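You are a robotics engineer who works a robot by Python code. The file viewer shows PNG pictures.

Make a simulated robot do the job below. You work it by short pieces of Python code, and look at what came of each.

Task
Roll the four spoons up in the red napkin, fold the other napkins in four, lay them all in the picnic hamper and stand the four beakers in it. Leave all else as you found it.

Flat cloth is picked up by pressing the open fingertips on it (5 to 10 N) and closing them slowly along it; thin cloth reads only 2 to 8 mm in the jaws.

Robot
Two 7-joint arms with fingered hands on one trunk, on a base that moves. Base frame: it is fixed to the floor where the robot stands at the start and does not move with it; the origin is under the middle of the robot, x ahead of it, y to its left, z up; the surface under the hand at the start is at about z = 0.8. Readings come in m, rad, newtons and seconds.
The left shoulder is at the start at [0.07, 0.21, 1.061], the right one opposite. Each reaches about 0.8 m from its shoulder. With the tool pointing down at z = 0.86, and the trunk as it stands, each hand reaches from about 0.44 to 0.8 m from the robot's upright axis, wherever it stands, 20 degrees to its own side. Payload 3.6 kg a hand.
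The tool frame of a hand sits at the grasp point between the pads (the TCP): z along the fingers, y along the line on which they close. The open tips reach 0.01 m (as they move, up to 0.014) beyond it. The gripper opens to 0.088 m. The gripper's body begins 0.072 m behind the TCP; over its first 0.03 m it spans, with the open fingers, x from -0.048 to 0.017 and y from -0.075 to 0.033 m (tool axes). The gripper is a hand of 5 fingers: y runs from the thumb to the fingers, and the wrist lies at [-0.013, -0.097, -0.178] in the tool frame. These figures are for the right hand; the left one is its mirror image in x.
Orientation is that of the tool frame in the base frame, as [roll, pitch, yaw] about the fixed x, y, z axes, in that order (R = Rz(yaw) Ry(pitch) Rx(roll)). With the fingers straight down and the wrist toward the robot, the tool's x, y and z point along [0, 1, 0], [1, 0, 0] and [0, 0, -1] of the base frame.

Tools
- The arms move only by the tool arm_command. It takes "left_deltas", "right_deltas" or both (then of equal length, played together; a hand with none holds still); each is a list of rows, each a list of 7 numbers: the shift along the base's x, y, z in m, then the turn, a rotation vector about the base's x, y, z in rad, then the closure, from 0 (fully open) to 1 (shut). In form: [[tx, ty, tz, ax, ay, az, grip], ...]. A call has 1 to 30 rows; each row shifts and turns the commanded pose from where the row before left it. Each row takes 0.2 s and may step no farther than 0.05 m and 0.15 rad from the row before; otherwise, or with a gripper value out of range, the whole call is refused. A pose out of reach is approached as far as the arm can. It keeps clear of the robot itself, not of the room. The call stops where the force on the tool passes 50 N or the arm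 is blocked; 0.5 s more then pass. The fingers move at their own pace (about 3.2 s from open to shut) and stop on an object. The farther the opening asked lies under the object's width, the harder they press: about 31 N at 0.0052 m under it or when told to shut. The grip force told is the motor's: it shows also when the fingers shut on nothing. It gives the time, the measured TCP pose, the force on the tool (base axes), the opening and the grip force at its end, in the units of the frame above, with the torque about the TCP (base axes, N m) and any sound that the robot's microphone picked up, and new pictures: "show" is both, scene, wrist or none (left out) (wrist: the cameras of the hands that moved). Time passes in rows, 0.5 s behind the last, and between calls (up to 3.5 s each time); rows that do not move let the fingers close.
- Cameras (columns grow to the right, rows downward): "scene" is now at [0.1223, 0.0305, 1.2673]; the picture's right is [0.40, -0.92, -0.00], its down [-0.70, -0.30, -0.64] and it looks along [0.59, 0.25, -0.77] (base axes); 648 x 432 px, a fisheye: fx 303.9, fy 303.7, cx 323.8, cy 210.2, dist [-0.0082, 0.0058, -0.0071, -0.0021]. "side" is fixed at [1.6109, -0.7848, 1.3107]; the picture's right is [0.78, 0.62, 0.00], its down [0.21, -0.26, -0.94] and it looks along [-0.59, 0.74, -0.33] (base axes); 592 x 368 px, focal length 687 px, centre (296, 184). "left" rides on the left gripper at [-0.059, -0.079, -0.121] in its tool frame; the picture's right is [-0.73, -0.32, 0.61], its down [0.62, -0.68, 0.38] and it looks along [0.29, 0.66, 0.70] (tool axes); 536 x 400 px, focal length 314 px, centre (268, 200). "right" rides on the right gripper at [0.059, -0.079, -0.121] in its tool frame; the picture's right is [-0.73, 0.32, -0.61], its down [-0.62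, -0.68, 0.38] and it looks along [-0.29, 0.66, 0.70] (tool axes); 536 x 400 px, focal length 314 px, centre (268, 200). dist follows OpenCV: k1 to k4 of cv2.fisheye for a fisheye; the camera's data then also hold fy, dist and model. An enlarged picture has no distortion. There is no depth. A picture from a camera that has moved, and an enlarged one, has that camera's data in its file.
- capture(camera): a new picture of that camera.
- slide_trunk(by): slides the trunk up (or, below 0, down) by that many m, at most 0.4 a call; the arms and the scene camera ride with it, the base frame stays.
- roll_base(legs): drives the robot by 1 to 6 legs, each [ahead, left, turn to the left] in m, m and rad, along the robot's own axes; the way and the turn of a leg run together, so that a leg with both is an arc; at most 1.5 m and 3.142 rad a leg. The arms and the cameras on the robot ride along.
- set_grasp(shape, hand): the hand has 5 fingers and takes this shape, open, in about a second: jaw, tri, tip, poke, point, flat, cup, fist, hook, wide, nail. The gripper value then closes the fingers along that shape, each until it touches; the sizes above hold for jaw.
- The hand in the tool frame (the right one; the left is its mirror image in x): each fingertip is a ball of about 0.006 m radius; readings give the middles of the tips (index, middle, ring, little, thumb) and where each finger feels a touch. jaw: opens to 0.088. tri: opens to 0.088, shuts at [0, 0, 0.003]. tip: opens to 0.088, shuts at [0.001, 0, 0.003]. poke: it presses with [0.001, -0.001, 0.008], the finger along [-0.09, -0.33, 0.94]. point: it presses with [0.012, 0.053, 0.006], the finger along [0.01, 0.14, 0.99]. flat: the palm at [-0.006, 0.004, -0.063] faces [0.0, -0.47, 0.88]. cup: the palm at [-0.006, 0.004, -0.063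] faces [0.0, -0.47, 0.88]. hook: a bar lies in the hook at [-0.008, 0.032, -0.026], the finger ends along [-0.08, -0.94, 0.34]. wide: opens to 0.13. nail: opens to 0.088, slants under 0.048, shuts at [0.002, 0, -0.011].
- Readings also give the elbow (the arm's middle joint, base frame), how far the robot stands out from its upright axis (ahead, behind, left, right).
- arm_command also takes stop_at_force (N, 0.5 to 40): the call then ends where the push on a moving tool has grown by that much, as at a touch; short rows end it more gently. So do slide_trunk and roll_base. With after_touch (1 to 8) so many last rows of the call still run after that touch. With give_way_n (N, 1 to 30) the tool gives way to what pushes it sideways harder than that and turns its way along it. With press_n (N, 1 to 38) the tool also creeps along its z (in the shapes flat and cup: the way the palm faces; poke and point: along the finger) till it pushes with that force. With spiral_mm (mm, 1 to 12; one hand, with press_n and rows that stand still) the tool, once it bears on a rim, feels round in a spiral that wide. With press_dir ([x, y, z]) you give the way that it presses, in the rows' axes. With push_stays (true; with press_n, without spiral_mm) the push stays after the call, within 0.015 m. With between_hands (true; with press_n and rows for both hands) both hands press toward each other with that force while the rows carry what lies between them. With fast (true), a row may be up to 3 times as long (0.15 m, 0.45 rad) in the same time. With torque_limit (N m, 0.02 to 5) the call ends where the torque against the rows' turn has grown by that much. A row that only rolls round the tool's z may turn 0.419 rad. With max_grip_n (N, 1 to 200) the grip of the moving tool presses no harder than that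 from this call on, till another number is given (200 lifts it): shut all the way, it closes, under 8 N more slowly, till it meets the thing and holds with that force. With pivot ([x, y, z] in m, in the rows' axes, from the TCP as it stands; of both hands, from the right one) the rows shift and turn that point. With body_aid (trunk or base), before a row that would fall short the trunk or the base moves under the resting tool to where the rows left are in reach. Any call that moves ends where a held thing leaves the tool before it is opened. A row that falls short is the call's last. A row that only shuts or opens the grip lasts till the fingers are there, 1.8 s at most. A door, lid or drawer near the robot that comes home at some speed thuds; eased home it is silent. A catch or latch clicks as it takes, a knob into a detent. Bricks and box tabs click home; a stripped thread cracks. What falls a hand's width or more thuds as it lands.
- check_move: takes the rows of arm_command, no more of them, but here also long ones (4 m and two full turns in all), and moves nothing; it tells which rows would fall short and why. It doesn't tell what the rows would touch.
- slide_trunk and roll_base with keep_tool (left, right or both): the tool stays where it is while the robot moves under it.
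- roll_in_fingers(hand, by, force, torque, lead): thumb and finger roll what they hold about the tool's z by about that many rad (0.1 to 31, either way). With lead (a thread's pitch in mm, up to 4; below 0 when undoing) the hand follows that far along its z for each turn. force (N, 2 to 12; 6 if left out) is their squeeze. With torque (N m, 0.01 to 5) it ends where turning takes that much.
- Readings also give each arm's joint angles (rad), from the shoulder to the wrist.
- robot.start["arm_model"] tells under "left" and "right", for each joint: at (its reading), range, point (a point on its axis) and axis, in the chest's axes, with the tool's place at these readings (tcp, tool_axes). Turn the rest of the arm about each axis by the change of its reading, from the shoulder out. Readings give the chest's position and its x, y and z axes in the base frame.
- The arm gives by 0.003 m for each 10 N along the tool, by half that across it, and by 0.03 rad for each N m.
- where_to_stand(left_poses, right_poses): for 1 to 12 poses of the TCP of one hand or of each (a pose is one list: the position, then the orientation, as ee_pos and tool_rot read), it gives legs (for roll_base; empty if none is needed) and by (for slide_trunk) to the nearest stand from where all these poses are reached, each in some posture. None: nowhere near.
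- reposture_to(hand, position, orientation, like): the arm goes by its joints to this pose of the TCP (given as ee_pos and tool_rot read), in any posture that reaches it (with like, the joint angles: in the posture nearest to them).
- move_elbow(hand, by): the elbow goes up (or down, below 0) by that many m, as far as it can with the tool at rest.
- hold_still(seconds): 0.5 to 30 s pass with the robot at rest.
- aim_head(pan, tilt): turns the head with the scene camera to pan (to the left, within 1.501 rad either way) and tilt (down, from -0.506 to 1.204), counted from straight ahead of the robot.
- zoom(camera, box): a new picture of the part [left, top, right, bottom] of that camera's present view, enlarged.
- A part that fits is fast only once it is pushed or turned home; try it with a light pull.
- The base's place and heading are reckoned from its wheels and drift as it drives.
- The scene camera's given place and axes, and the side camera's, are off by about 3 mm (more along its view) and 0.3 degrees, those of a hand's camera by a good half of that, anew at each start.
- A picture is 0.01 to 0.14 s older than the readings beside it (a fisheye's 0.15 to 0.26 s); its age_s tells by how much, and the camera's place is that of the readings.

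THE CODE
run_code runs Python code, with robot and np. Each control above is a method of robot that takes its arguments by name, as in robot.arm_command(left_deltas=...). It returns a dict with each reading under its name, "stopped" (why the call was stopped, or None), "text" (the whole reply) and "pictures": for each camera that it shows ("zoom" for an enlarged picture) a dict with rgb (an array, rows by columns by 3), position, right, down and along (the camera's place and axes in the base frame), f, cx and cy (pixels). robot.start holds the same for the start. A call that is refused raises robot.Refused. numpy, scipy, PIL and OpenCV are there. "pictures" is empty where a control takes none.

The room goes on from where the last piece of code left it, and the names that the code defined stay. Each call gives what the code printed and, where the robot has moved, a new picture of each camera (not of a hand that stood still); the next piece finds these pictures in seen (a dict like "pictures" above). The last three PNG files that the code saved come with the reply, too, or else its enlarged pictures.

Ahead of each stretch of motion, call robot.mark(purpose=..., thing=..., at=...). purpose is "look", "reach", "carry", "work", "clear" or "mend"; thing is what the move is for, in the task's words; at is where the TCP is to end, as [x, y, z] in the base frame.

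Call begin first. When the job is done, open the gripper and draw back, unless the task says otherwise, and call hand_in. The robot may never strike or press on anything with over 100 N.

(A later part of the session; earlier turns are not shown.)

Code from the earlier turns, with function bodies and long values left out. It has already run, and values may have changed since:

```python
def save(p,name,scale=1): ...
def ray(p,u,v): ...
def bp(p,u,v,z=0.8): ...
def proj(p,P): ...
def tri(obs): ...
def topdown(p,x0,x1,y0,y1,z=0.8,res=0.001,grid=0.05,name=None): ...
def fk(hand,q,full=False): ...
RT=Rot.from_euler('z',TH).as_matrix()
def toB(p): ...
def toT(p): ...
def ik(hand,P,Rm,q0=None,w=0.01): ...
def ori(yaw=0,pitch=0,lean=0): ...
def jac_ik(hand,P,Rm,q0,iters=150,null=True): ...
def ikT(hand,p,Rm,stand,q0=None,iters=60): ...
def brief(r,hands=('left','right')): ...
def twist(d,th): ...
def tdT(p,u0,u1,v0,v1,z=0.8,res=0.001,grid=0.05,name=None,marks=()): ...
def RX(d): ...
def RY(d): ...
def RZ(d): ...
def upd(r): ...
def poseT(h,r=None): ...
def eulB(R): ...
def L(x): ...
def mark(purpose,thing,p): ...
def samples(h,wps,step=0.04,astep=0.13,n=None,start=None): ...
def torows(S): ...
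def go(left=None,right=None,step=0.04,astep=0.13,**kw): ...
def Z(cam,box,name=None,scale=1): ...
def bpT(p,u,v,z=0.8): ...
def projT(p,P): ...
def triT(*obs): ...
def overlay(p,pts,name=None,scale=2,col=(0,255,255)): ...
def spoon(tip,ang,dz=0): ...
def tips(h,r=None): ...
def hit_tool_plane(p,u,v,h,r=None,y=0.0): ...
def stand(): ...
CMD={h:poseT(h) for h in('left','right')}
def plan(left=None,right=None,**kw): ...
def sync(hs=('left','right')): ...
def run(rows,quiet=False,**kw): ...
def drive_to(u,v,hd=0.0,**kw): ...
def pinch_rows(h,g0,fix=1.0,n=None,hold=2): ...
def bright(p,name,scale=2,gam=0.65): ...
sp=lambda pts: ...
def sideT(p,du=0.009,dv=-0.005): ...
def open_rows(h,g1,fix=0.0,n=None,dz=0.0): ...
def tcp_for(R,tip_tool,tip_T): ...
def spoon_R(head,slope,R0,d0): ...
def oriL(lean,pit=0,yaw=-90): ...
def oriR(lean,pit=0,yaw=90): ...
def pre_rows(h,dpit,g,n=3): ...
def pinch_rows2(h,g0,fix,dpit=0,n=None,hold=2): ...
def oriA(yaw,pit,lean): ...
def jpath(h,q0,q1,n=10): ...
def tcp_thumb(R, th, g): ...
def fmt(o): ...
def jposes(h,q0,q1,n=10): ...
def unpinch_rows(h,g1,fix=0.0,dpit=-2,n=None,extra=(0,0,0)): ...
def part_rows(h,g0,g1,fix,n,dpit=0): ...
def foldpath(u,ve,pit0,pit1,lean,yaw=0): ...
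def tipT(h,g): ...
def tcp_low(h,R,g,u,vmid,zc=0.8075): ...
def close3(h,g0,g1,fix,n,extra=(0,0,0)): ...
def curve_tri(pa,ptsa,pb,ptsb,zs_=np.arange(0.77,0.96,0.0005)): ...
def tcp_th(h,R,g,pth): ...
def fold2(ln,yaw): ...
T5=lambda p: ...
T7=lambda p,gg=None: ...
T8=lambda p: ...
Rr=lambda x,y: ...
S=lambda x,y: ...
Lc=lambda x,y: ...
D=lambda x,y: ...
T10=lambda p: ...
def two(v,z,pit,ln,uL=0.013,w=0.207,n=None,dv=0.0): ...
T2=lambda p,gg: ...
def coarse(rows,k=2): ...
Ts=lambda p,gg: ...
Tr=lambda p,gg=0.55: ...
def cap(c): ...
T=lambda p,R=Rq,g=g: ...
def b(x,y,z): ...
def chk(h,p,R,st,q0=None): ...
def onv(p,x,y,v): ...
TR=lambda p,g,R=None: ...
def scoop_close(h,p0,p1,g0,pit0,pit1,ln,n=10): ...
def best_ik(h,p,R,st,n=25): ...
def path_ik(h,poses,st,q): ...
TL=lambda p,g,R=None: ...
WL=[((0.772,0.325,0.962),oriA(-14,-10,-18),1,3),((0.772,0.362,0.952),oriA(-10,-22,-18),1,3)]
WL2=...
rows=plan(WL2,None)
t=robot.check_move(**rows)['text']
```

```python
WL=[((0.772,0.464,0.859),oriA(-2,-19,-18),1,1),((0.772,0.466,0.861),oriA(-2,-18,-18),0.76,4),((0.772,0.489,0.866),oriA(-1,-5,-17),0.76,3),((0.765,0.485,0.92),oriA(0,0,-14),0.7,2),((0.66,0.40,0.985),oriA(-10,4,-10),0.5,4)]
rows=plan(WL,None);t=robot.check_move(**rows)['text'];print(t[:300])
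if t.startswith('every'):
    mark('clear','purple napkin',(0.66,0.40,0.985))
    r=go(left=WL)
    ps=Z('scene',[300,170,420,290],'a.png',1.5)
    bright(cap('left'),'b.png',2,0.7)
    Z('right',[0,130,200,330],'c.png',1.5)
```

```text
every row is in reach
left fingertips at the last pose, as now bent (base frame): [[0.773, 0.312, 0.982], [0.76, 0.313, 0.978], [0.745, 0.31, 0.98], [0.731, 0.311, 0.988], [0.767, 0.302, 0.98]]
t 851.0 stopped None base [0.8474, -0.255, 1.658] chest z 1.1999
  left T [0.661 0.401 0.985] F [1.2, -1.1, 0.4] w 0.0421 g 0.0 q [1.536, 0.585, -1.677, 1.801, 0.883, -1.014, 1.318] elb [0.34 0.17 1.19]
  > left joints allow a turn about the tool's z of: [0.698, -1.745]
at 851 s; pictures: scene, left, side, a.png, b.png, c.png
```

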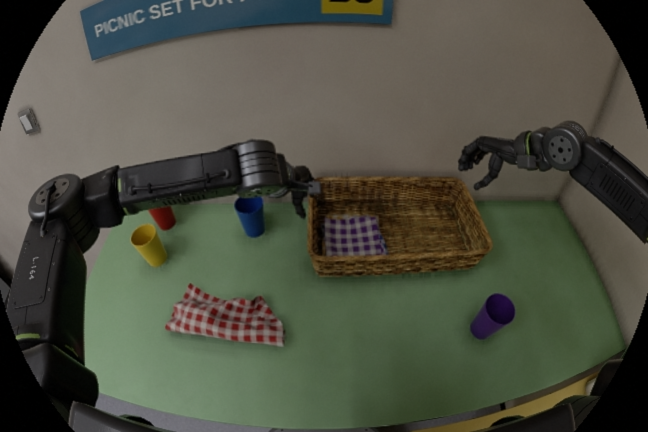

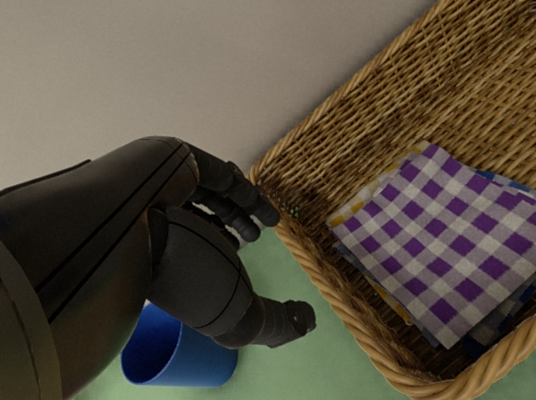

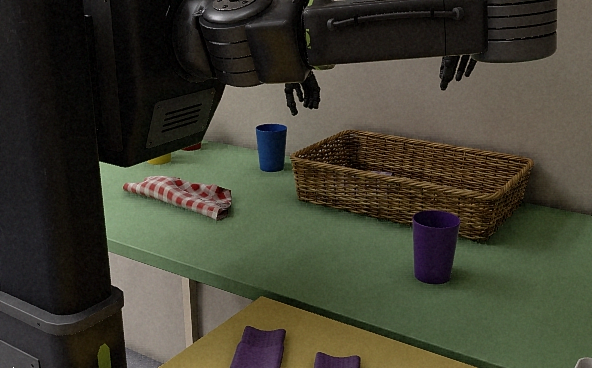

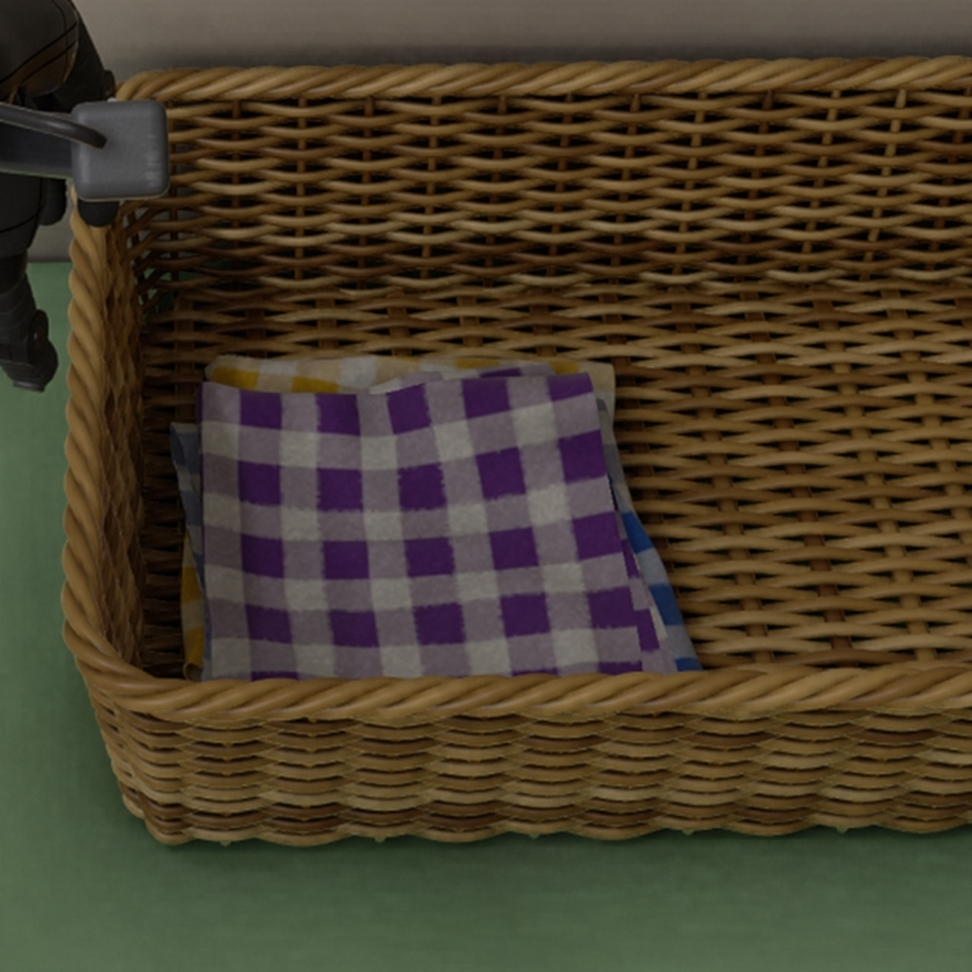

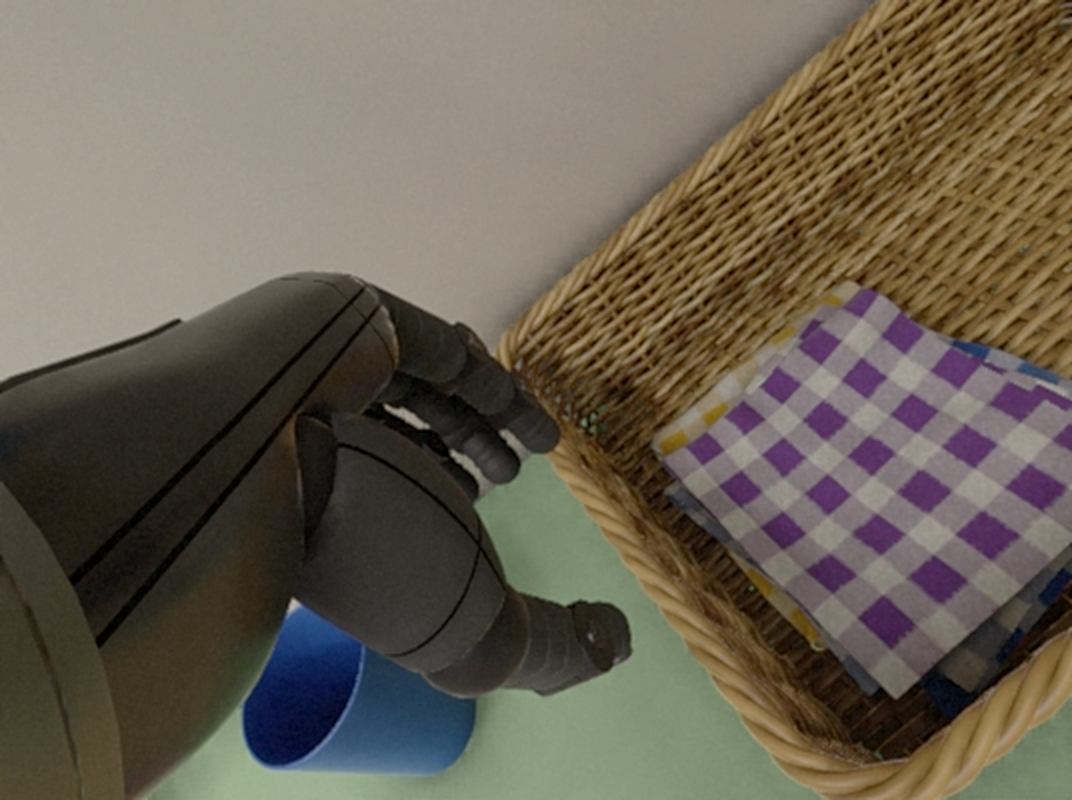

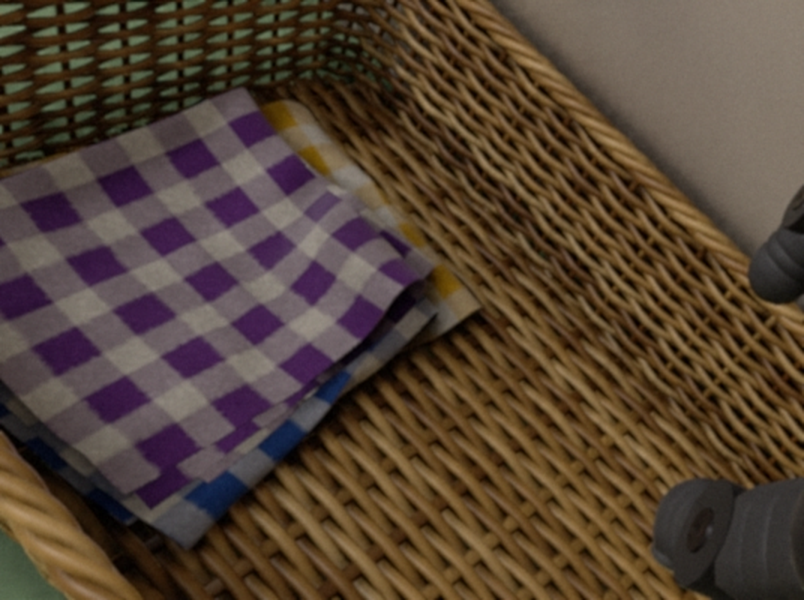

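```python
p=Z('scene',[155,245,295,385],'a.png',2)
tdT(p,0.30,0.66,0.12,0.34,z=0.812,res=0.0003,grid=0.02,name='b.png')
pd=Z('side',[115,155,245,235],'c.png',2)
```

```text
at 851 s; pictures: a.png, b.png, c.png
```

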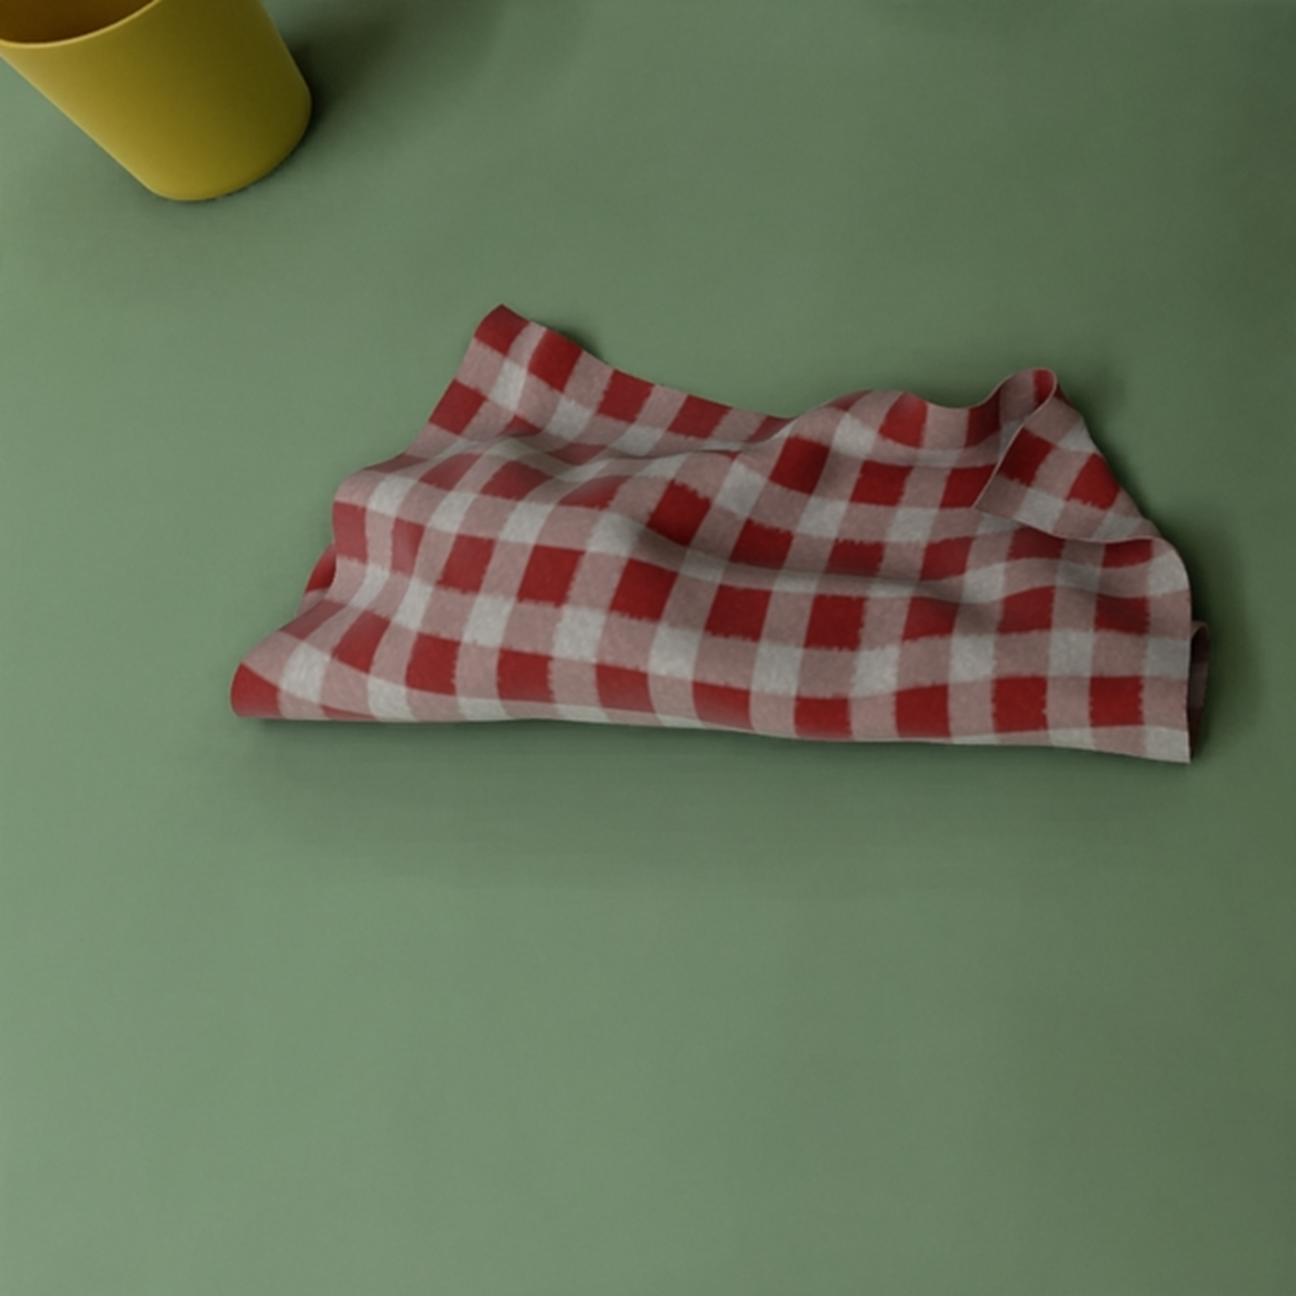

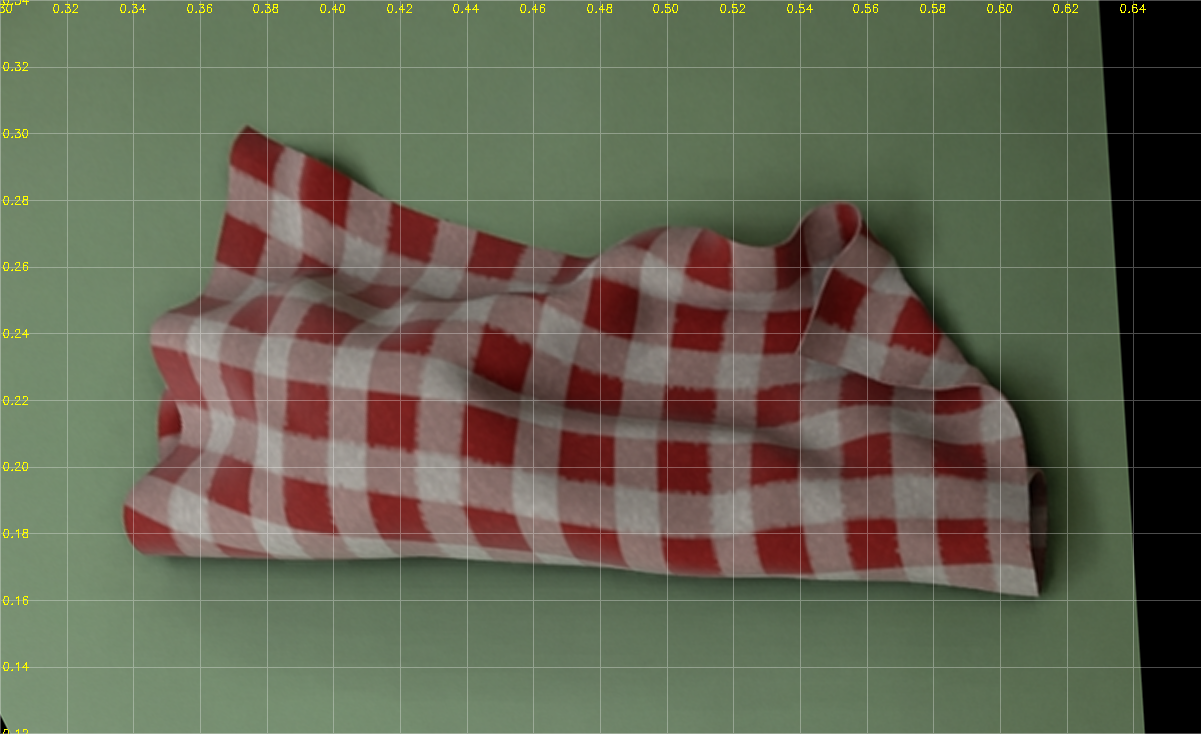

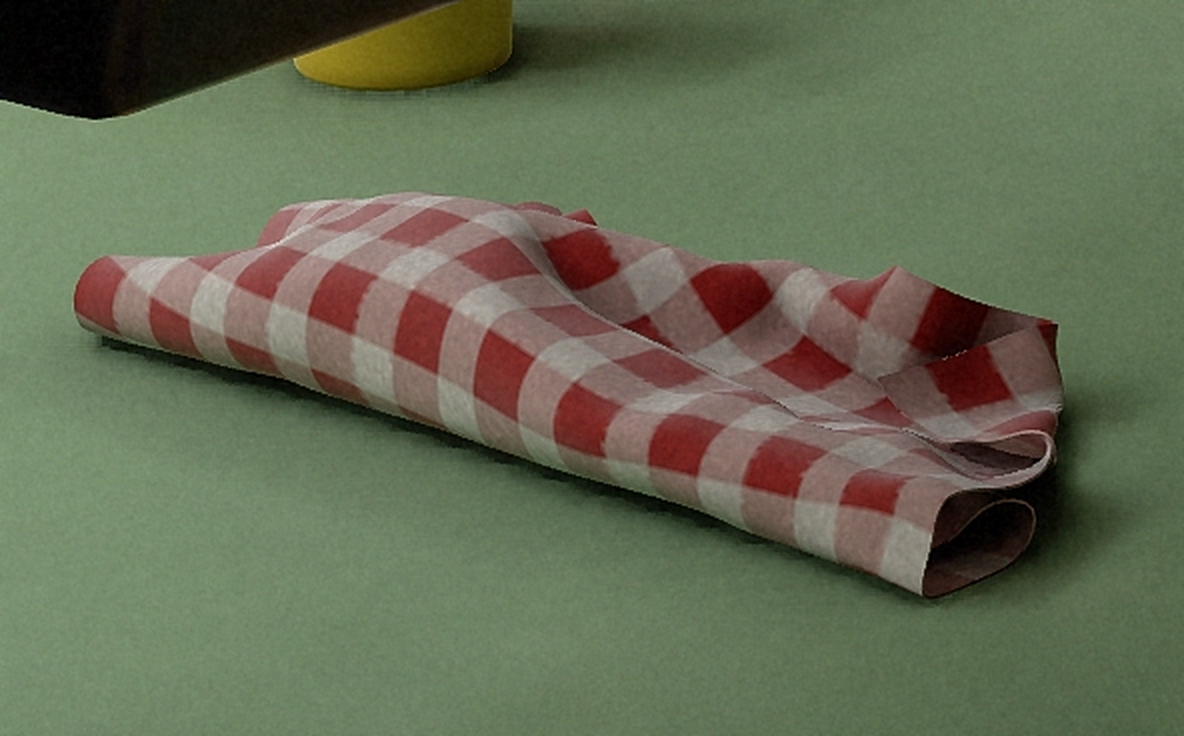

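```python
qL=np.array([1.536,0.585,-1.677,1.801,0.883,-1.014,1.318]); qR=np.array([1.951,1.283,-1.915,1.861,1.688,-0.716,0.26])
for st in [(0.693,-0.167,0,1.2),(0.693,-0.167,0,1.3),(0.62,-0.25,0,1.2),(0.58,-0.28,0,1.2),(0.58,-0.28,0,1.12),(0.55,-0.32,0,1.12)]:
    L=[((0.45,0.27,0.92),oriA(0,0,-8)),((0.368,0.21,0.87),oriA(0,0,-5)),((0.368,0.21,0.81),oriA(0,0,-4)),((0.368,0.21,0.88),oriA(0,0,-6)),((0.40,0.23,0.99),oriA(0,0,-10))]
    Rr=[((0.75,0.28,0.98),oriA(0,0,10)),((0.588,0.195,0.87),oriA(0,0,5)),((0.588,0.195,0.81),oriA(0,0,4)),((0.588,0.195,0.88),oriA(0,0,6)),((0.62,0.23,0.99),oriA(0,0,10))]
    print(st,path_ik('left',L,st,qL),path_ik('right',Rr,st,qR))
print()
for cz in (1.2,1.16,1.12):
  for uu in (0.745,0.765):
    st=(0.693,-0.165,0,cz)
    L=[((uu,0.35,1.0),oriA(0,0,-12)),((uu,0.45,0.92),oriA(0,0,-12)),((uu,0.525,0.87),oriA(0,3,-12)),((uu,0.525,0.84),oriA(0,3,-12))]
    Rr=[((uu+0.22,0.35,1.0),oriA(0,0,8)),((uu+0.22,0.45,0.92),oriA(0,0,8)),((uu+0.22,0.525,0.87),oriA(0,3,8)),((uu+0.22,0.525,0.825),oriA(0,3,8))]
    print(cz,uu,path_ik('left',L,st,qL),path_ik('right',Rr,st,qR))
```

```text
(0.693, -0.167, 0, 1.2) (0.09, 0.0, array([ 1.1 ,  1.65, -1.28,  2.42,  1.04, -0.89,  1.02]), array([ 0.17, -0.09,  1.21])) (0.1, 0.0, array([ 2.11,  0.03, -2.12,  2.15,  1.05, -1.08,  2.38]), array([0.89, 0.17, 1.35]))
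(0.693, -0.167, 0, 1.3) (0.21, 0.0, array([ 0.92,  1.54, -1.45,  2.3 ,  0.61, -0.71,  1.24]), array([ 0.18, -0.07,  1.28])) (0.08, 0.0, array([ 1.76,  0.01, -2.21,  2.05,  0.74, -1.2 ,  2.43]), array([0.88, 0.21, 1.34]))
(0.62, -0.25, 0, 1.2) (0.3, 0.0, array([ 1.6 ,  1.22, -1.74,  2.21,  0.97, -1.  ,  1.24]), array([ 0.13, -0.05,  1.2 ])) (0.22, 0.0, array([ 1.96,  0.38, -2.12,  2.06,  0.97, -1.03,  2.  ]), array([0.92, 0.1 , 1.3 ]))
(0.58, -0.28, 0, 1.2) (0.41, 0.0, array([ 1.71,  1.03, -1.87,  2.11,  0.96, -0.99,  1.35]), array([ 0.12, -0.03,  1.22])) (0.28, 0.0, array([ 1.9 ,  0.53, -2.07,  2.01,  0.96, -1.  ,  1.81]), array([0.92, 0.06, 1.28]))
(0.58, -0.28, 0, 1.12) (0.35, 0.0, array([ 2.03,  1.02, -1.97,  2.1 ,  1.23, -1.02,  1.27]), array([ 0.12, -0.04,  1.19])) (0.29, 0.0, array([ 2.12,  0.53, -2.07,  2.01,  1.23, -0.99,  1.69]), array([0.92, 0.03, 1.25]))
(0.55, -0.32, 0, 1.12) (0.43, 0.0, array([ 2.  ,  0.85, -1.97,  1.94,  1.26, -0.98,  1.28]), array([ 0.13, -0.04,  1.2 ])) (0.35, 0.0, array([ 2.05,  0.6 , -2.03,  1.89,  1.26, -0.97,  1.5 ]), array([ 0.91, -0.01,  1.23]))

1.2 0.745 (0.31, 0.0, array([ 1.23, -0.1 , -1.63,  0.56,  0.92, -0.65,  1.05]), array([0.54, 0.19, 1.1 ])) (0.48, 0.0, array([ 1.21,  0.61, -1.62,  0.9 ,  1.31, -0.49,  0.49]), array([1.06, 0.15, 1.11]))
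1.2 0.765 (0.19, 0.0, array([ 1.21, -0.21, -1.6 ,  0.38,  0.96, -0.62,  0.96]), array([0.58, 0.18, 1.1 ])) (0.5, 0.0, array([ 1.2 ,  0.63, -1.61,  0.86,  1.4 , -0.48,  0.37]), array([1.06, 0.15, 1.1 ]))
1.16 0.745 (0.38, 0.0, array([ 1.32, -0.02, -1.68,  0.74,  0.95, -0.74,  1.14]), array([0.52, 0.2 , 1.08])) (0.43, 0.0, array([ 1.3 ,  0.67, -1.66,  1.02,  1.29, -0.55,  0.56]), array([1.07, 0.15, 1.09]))
1.16 0.765 (0.3, 0.0, array([ 1.31, -0.1 , -1.66,  0.63,  0.96, -0.73,  1.1 ]), array([0.54, 0.19, 1.08])) (0.44, 0.0, array([ 1.29,  0.69, -1.65,  0.99,  1.36, -0.54,  0.46]), array([1.08, 0.15, 1.09]))
1.12 0.745 (0.42, 0.0, array([ 1.42,  0.02, -1.73,  0.84,  1.03, -0.79,  1.17]), array([0.5 , 0.21, 1.07])) (0.37, 0.0, array([ 1.39,  0.72, -1.69,  1.1 ,  1.3 , -0.62,  0.59]), array([1.08, 0.15, 1.07]))
1.12 0.765 (0.35, 0.0, array([ 1.4 , -0.05, -1.7 ,  0.76,  1.02, -0.8 ,  1.15]), array([0.53, 0.2 , 1.07])) (0.37, 0.0, array([ 1.39,  0.74, -1.68,  1.07,  1.37, -0.61,  0.51]), array([1.09, 0.15, 1.07]))
at 851 s; pictures: none, as the robot has not moved
```

```python
from scipy.spatial.transform import Rotation as Rot
def longrows(h,WPS):
    p,R=CMD[h]; out=[]
    for (q,Rn,g) in WPS:
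        q=np.array(q); d=RT@(q-p) if False else (toB(q)-toB(p))
        rv=Rot.from_matrix(Rn@R.T).as_rotvec(); rvB=toB(rv)-toB(np.zeros(3))
        out.append([*d,*rvB,g]); p,R=q,Rn
    return out
L=[((0.50,0.30,0.96),oriA(0,0,-8),0.2),((0.368,0.21,0.88),oriA(0,0,-5),0.0),((0.368,0.21,0.81),oriA(0,0,-4),0.0),((0.368,0.205,0.81),oriA(0,0,-4),1),((0.372,0.21,0.88),oriA(0,0,-6),1),((0.45,0.23,0.97),oriA(0,0,-10),1),((0.6,0.27,1.01),oriA(0,0,-10),1),((0.755,0.36,1.01),oriA(0,0,-12),1),((0.755,0.45,0.93),oriA(0,0,-12),1),((0.755,0.525,0.87),oriA(0,3,-12),1),((0.755,0.525,0.84),oriA(0,3,-12),1)]
Rr=[((0.76,0.28,0.99),oriA(0,0,10),0.2),((0.588,0.195,0.88),oriA(0,0,5),0.0),((0.588,0.195,0.81),oriA(0,0,4),0.0),((0.588,0.185,0.81),oriA(0,0,4),1),((0.585,0.19,0.88),oriA(0,0,6),1),((0.66,0.23,0.97),oriA(0,0,10),1),((0.81,0.27,1.01),oriA(0,0,10),1),((0.965,0.36,1.01),oriA(0,0,8),1),((0.965,0.45,0.93),oriA(0,0,8),1),((0.965,0.525,0.86),oriA(0,3,8),1),((0.965,0.525,0.825),oriA(0,3,8),1)]
print(robot.check_move(left_deltas=longrows('left',L),right_deltas=longrows('right',Rr))['text'])
```

```text
every row is in reach
left fingertips at the last pose, as now bent (base frame): [[0.854, 0.47, 0.838], [0.839, 0.469, 0.836], [0.826, 0.469, 0.835], [0.811, 0.468, 0.843], [0.854, 0.414, 0.835]]
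right fingertips at the last pose, as now bent (base frame): [[1.052, 0.483, 0.824], [1.065, 0.486, 0.822], [1.08, 0.487, 0.823], [1.094, 0.489, 0.831], [1.061, 0.437, 0.822]]
at 851 s; pictures: scene, side
```

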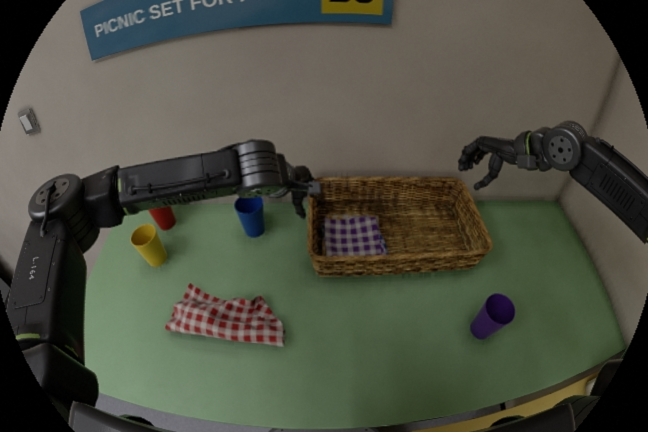

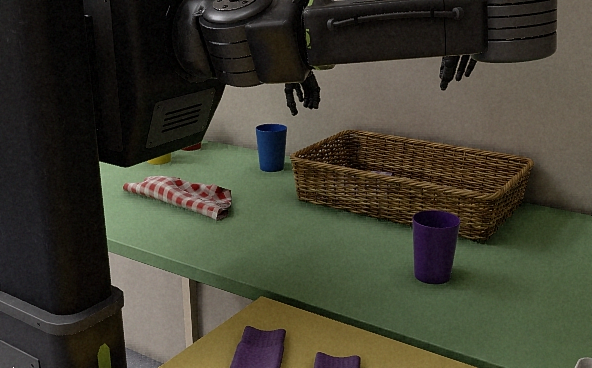

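```python
WL=[((0.50,0.29,0.96),oriA(0,0,-8),0.25,6),((0.385,0.215,0.89),oriA(0,0,-5),0.03,5),((0.368,0.209,0.85),oriA(0,0,-4),0.0,3)]
WR=[((0.78,0.27,1.0),oriA(5,3,10),0.5,6),((0.615,0.19,0.89),oriA(0,0,5),0.42,5),((0.591,0.18,0.85),oriA(0,0,4),0.42,3)]
rows=plan(WL,WR);t=robot.check_move(**rows)['text'];print(t[:300], len(rows['left_deltas']))
if t.startswith('every'):
    mark('reach','red napkin roll',(0.591,0.18,0.81))
    r=go(left=WL,right=WR)
    print(tips('left'),tips('right'))
    pl_=cap('left');pr=cap('right')
    bright(pl_,'a.png',2,0.7);bright(pr,'b.png',2,0.7)
    pd=Z('side',[105,125,265,235],'c.png',2)
```

```text
Traceback (most recent call last):
  File "code345", line 3, in <module>
    rows=plan(WL,WR);t=robot.check_move(**rows)['text'];print(t[:300], len(rows['left_deltas']))
  File "code32", line 7, in plan
    return {h+'_deltas':torows(S[h] if len(S[h][0])-1==n else samples(h,W[h],n=n,start=CMD[h],**kw)) for h in W}
                        ~~~~~~^^^^^^^^^^^^^^^^^^^^^^^^^^^^^^^^^^^^^^^^^^^^^^^^^^^^^^^^^^^^^^^^^^^^^^
  File "code11", line 31, in torows
    return [L(np.r_[RT@(P[i]-P[i-1]),RT@Rot.from_matrix(R[i]@R[i-1].T).as_rotvec(),np.clip(G[i],0,1)]) for i in range(1,len(P))]
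            ~^^^^^^^^^^^^^^^^^^^^^^^^^^^^^^^^^^^^^^^^^^^^^^^^^^^^^^^^^^^^^^^^^^^^^^^^^^^^^^^^^^^^^^^^^
TypeError: 'list' object is not callable
at 851 s; pictures: none, as the robot has not moved
```

```python
L=lambda a:[float(x) for x in a]
rows=plan(WL,WR);t=robot.check_move(**rows)['text'];print(t[:300], len(rows['left_deltas']))
if t.startswith('every'):
    mark('reach','red napkin roll',(0.591,0.18,0.81))
    r=go(left=WL,right=WR)
    print(tips('left'),tips('right'))
    pl_=cap('left');pr=cap('right')
    bright(pl_,'a.png',2,0.7);bright(pr,'b.png',2,0.7)
    pd=Z('side',[105,125,265,235],'c.png',2)
```

```text
every row is in reach
left fingertips at the last pose, as now bent (base frame): [[0.497, 0.12, 0.846], [0.482, 0.118, 0.846], [0.469, 0.118, 0.847], [0.455, 0.118, 0.857], [0.497, 0.064, 0.847]]
right fingertips at the last pose, as now bent (base frame): [[0.711, 0.105, 0.847], [0.725, 0.108, 0.8 14
t 855.1 stopped None base [0.8474, -0.255, 1.658] chest z 1.2006
  left T [0.369 0.21  0.85 ] F [0.9, -1.4, 0.2] w 0.0872 g 0.1 q [1.285, 1.55, -1.974, 2.272, 0.372, -0.7, 1.342] elb [ 0.18 -0.07  1.18]
  right T [0.592 0.18  0.85 ] F [0.1, 0.2, -1.1] w 0.0497 g 0.0 q [1.574, -0.141, -2.173, 1.974, 0.747, -1.407, 2.417] elb [0.83 0.2  1.18]
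  > left joints allow a turn about the tool's z of: [0.349, -1.745]
  > right joints allow a turn about the tool's z of: [0.698, -3.84]
[[0.375 0.258 0.847]
 [0.361 0.26  0.846]
 [0.346 0.26  0.848]
 [0.333 0.255 0.862]
 [0.369 0.16  0.848]] [[0.586 0.212 0.847]
 [0.6   0.211 0.846]
 [0.615 0.212 0.848]
 [0.629 0.215 0.856]
 [0.592 0.148 0.848]]
at 855 s; pictures: scene, right, left, side, a.png, b.png, c.png
```

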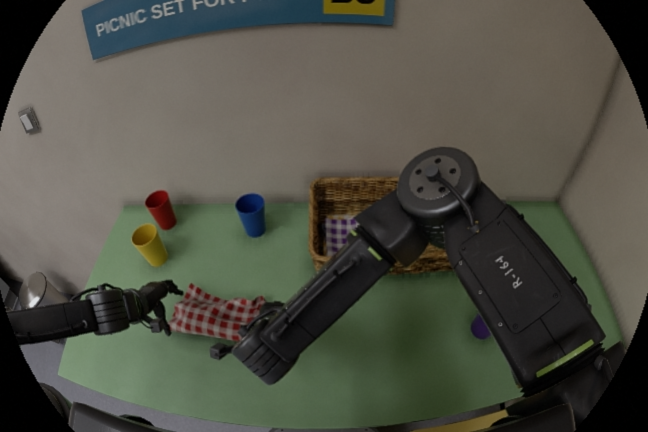

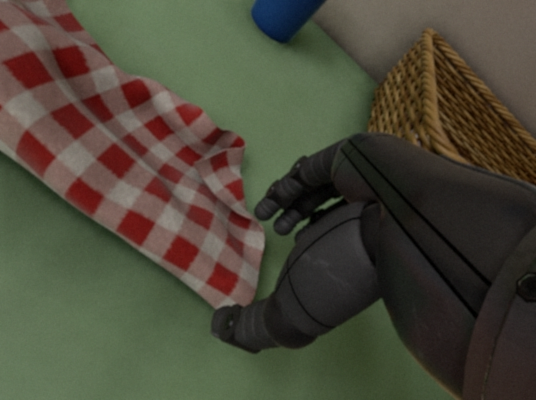

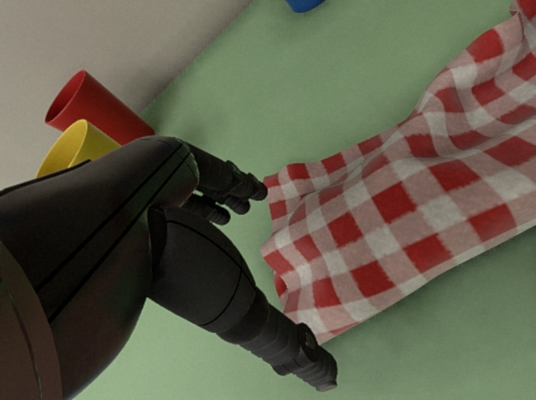

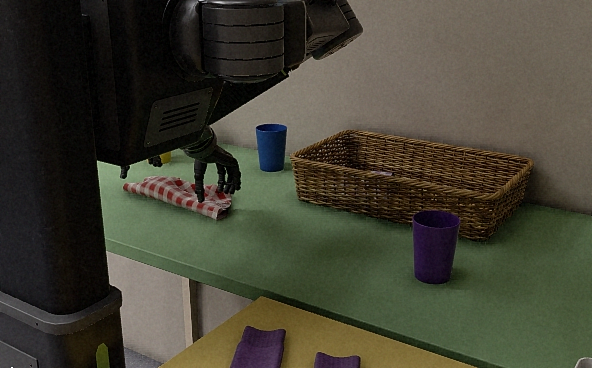

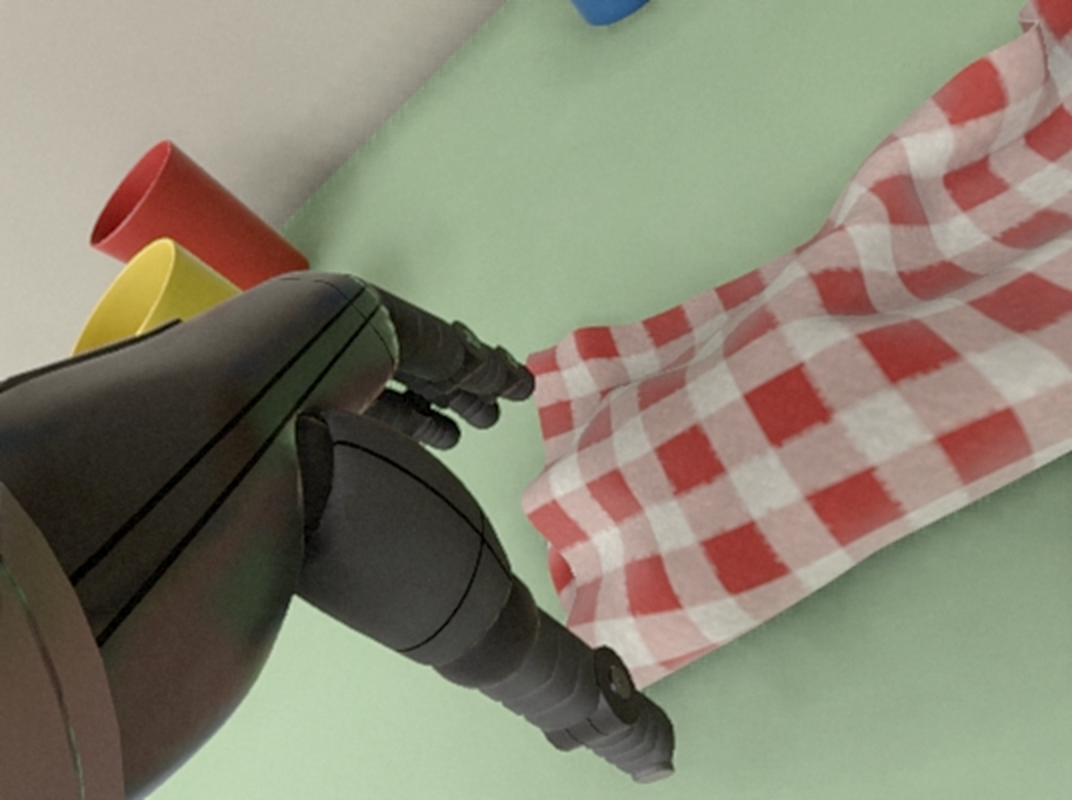

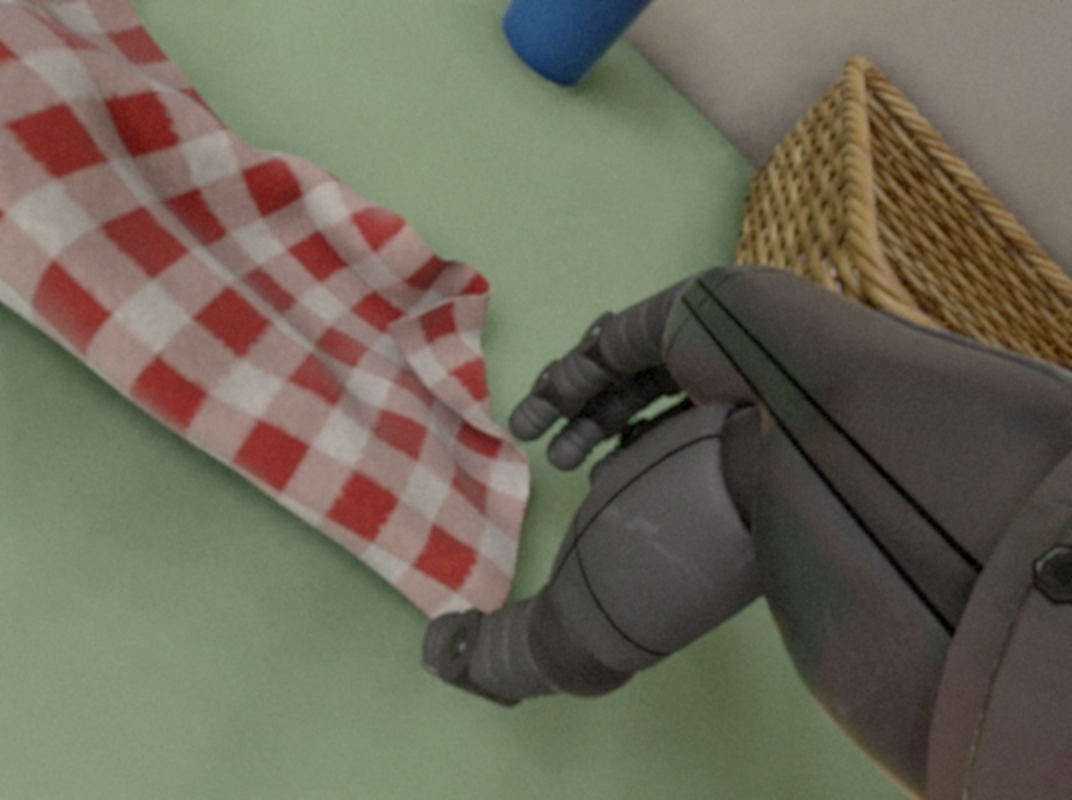

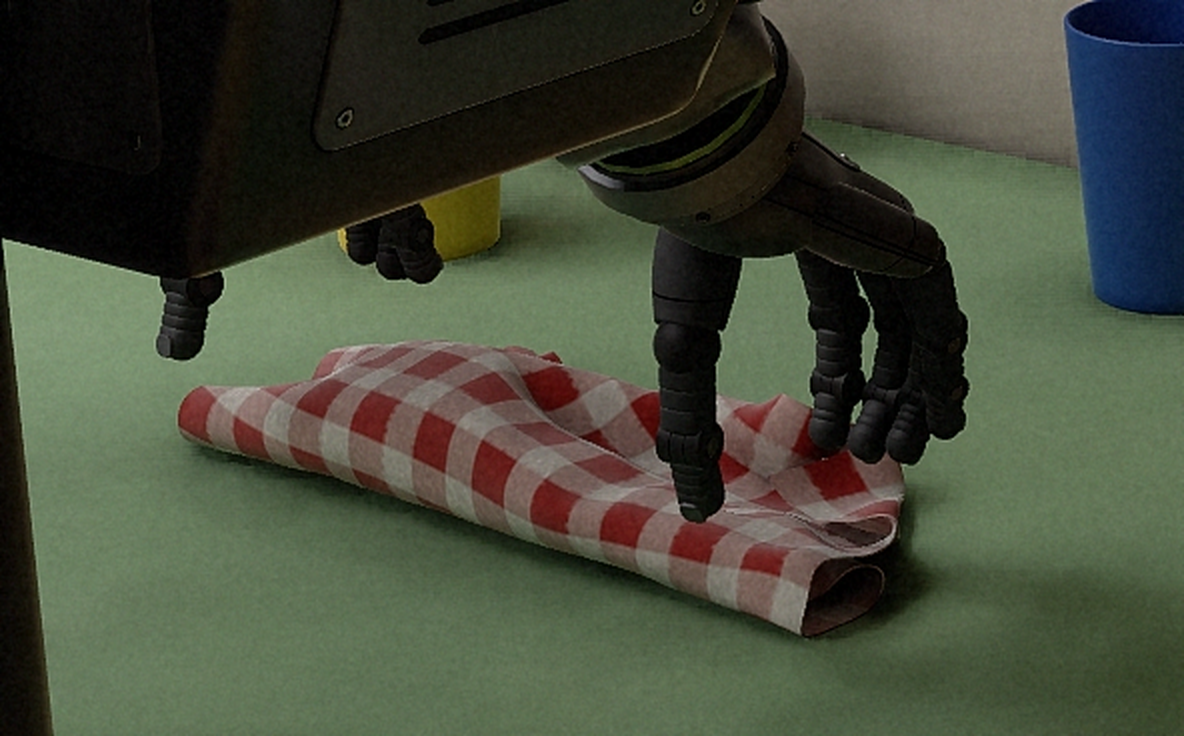

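```python
tdT(pl_,0.32,0.50,0.14,0.32,z=0.815,res=0.00025,grid=0.01,name='a.png')
tdT(pr,0.48,0.64,0.13,0.30,z=0.812,res=0.00025,grid=0.01,name='b.png')
# heights of check corners along the hump, from left cam + side cam
ps=Z('scene',[155,260,275,370],'c.png',2)
```

```text
at 855 s; pictures: a.png, b.png, c.png
```

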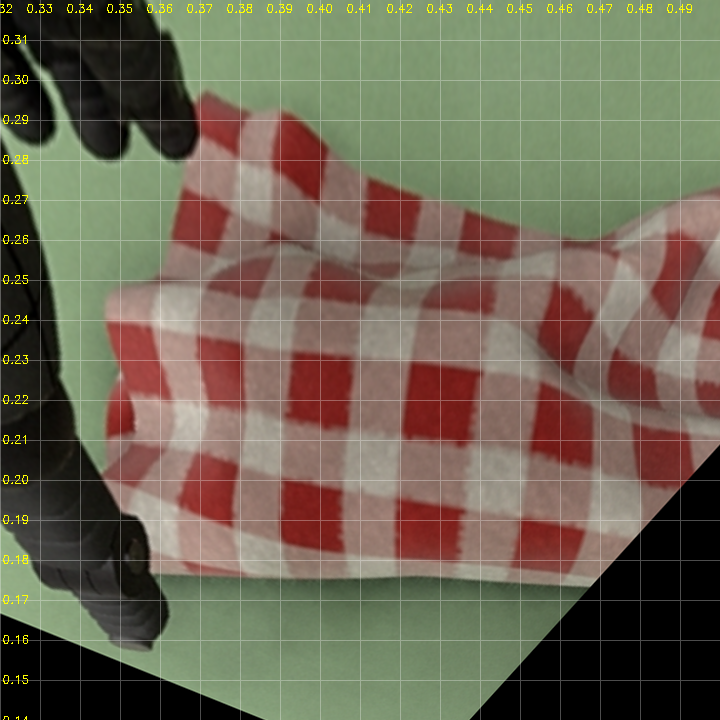

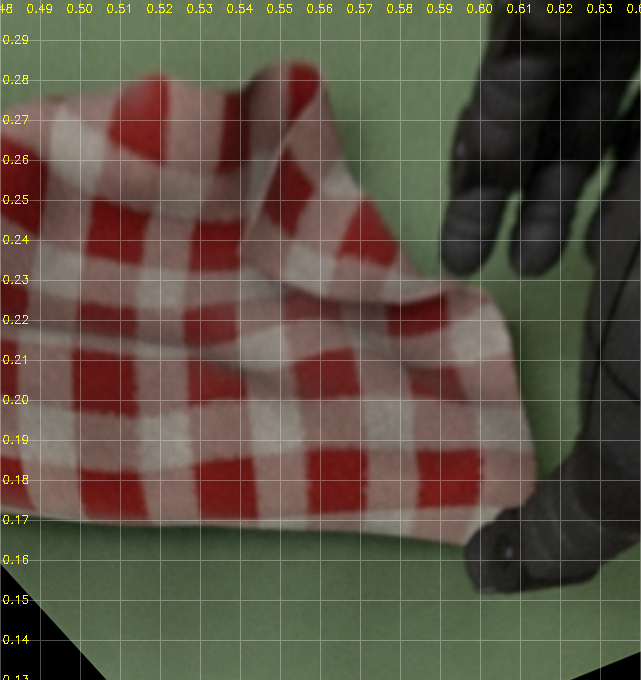

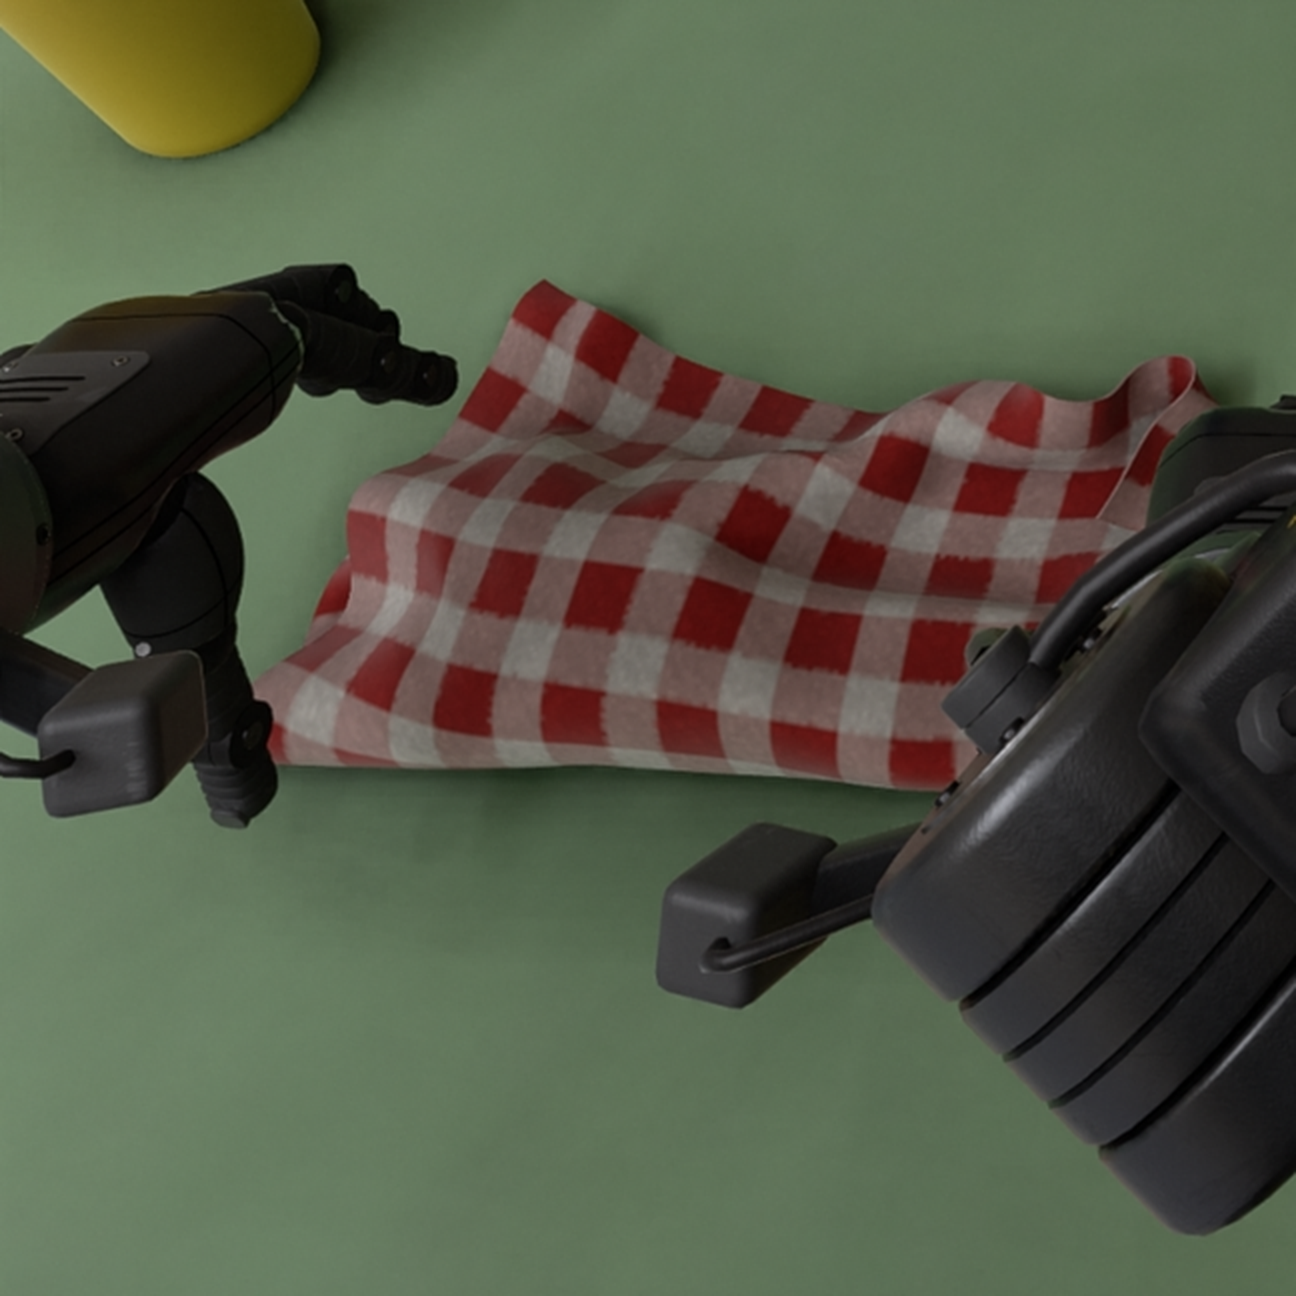

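```python
WL=[((0.369,0.209,0.822),None,0.03,2),((0.369,0.209,0.8098),None,0.03,2)]
WR=[((0.591,0.181,0.822),None,0.42,2),((0.591,0.181,0.8098),None,0.42,2)]
r=go(left=WL,right=WR,stop_at_force=5)
print(tips('left'),tips('right'))
bright(cap('left'),'a.png',2,0.7);bright(cap('right'),'b.png',2,0.7)
pd=Z('side',[105,145,265,245],'c.png',2)
```

```text
t 857.4 stopped None base [0.8474, -0.255, 1.658] chest z 1.2007
  left T [0.37 0.21 0.81] F [0.9, -1.5, 3.0] w 0.0807 g 0.1 q [1.194, 1.461, -2.007, 2.18, 0.178, -0.66, 1.524] elb [ 0.18 -0.05  1.17]
  right T [0.592 0.181 0.81 ] F [0.1, 0.3, 1.5] w 0.05 g 0.1 q [1.442, -0.134, -2.211, 1.885, 0.637, -1.408, 2.388] elb [0.84 0.2  1.14]
  > left joints allow a turn about the tool's z of: [0.349, -0.873]
  > right joints allow a turn about the tool's z of: [0.698, -3.84]
[[0.376 0.258 0.808]
 [0.362 0.259 0.807]
 [0.347 0.259 0.809]
 [0.333 0.258 0.824]
 [0.371 0.161 0.81 ]] [[0.586 0.213 0.808]
 [0.601 0.214 0.807]
 [0.615 0.213 0.809]
 [0.629 0.215 0.817]
 [0.591 0.149 0.808]]
at 857 s; pictures: scene, right, left, side, a.png, b.png, c.png
```

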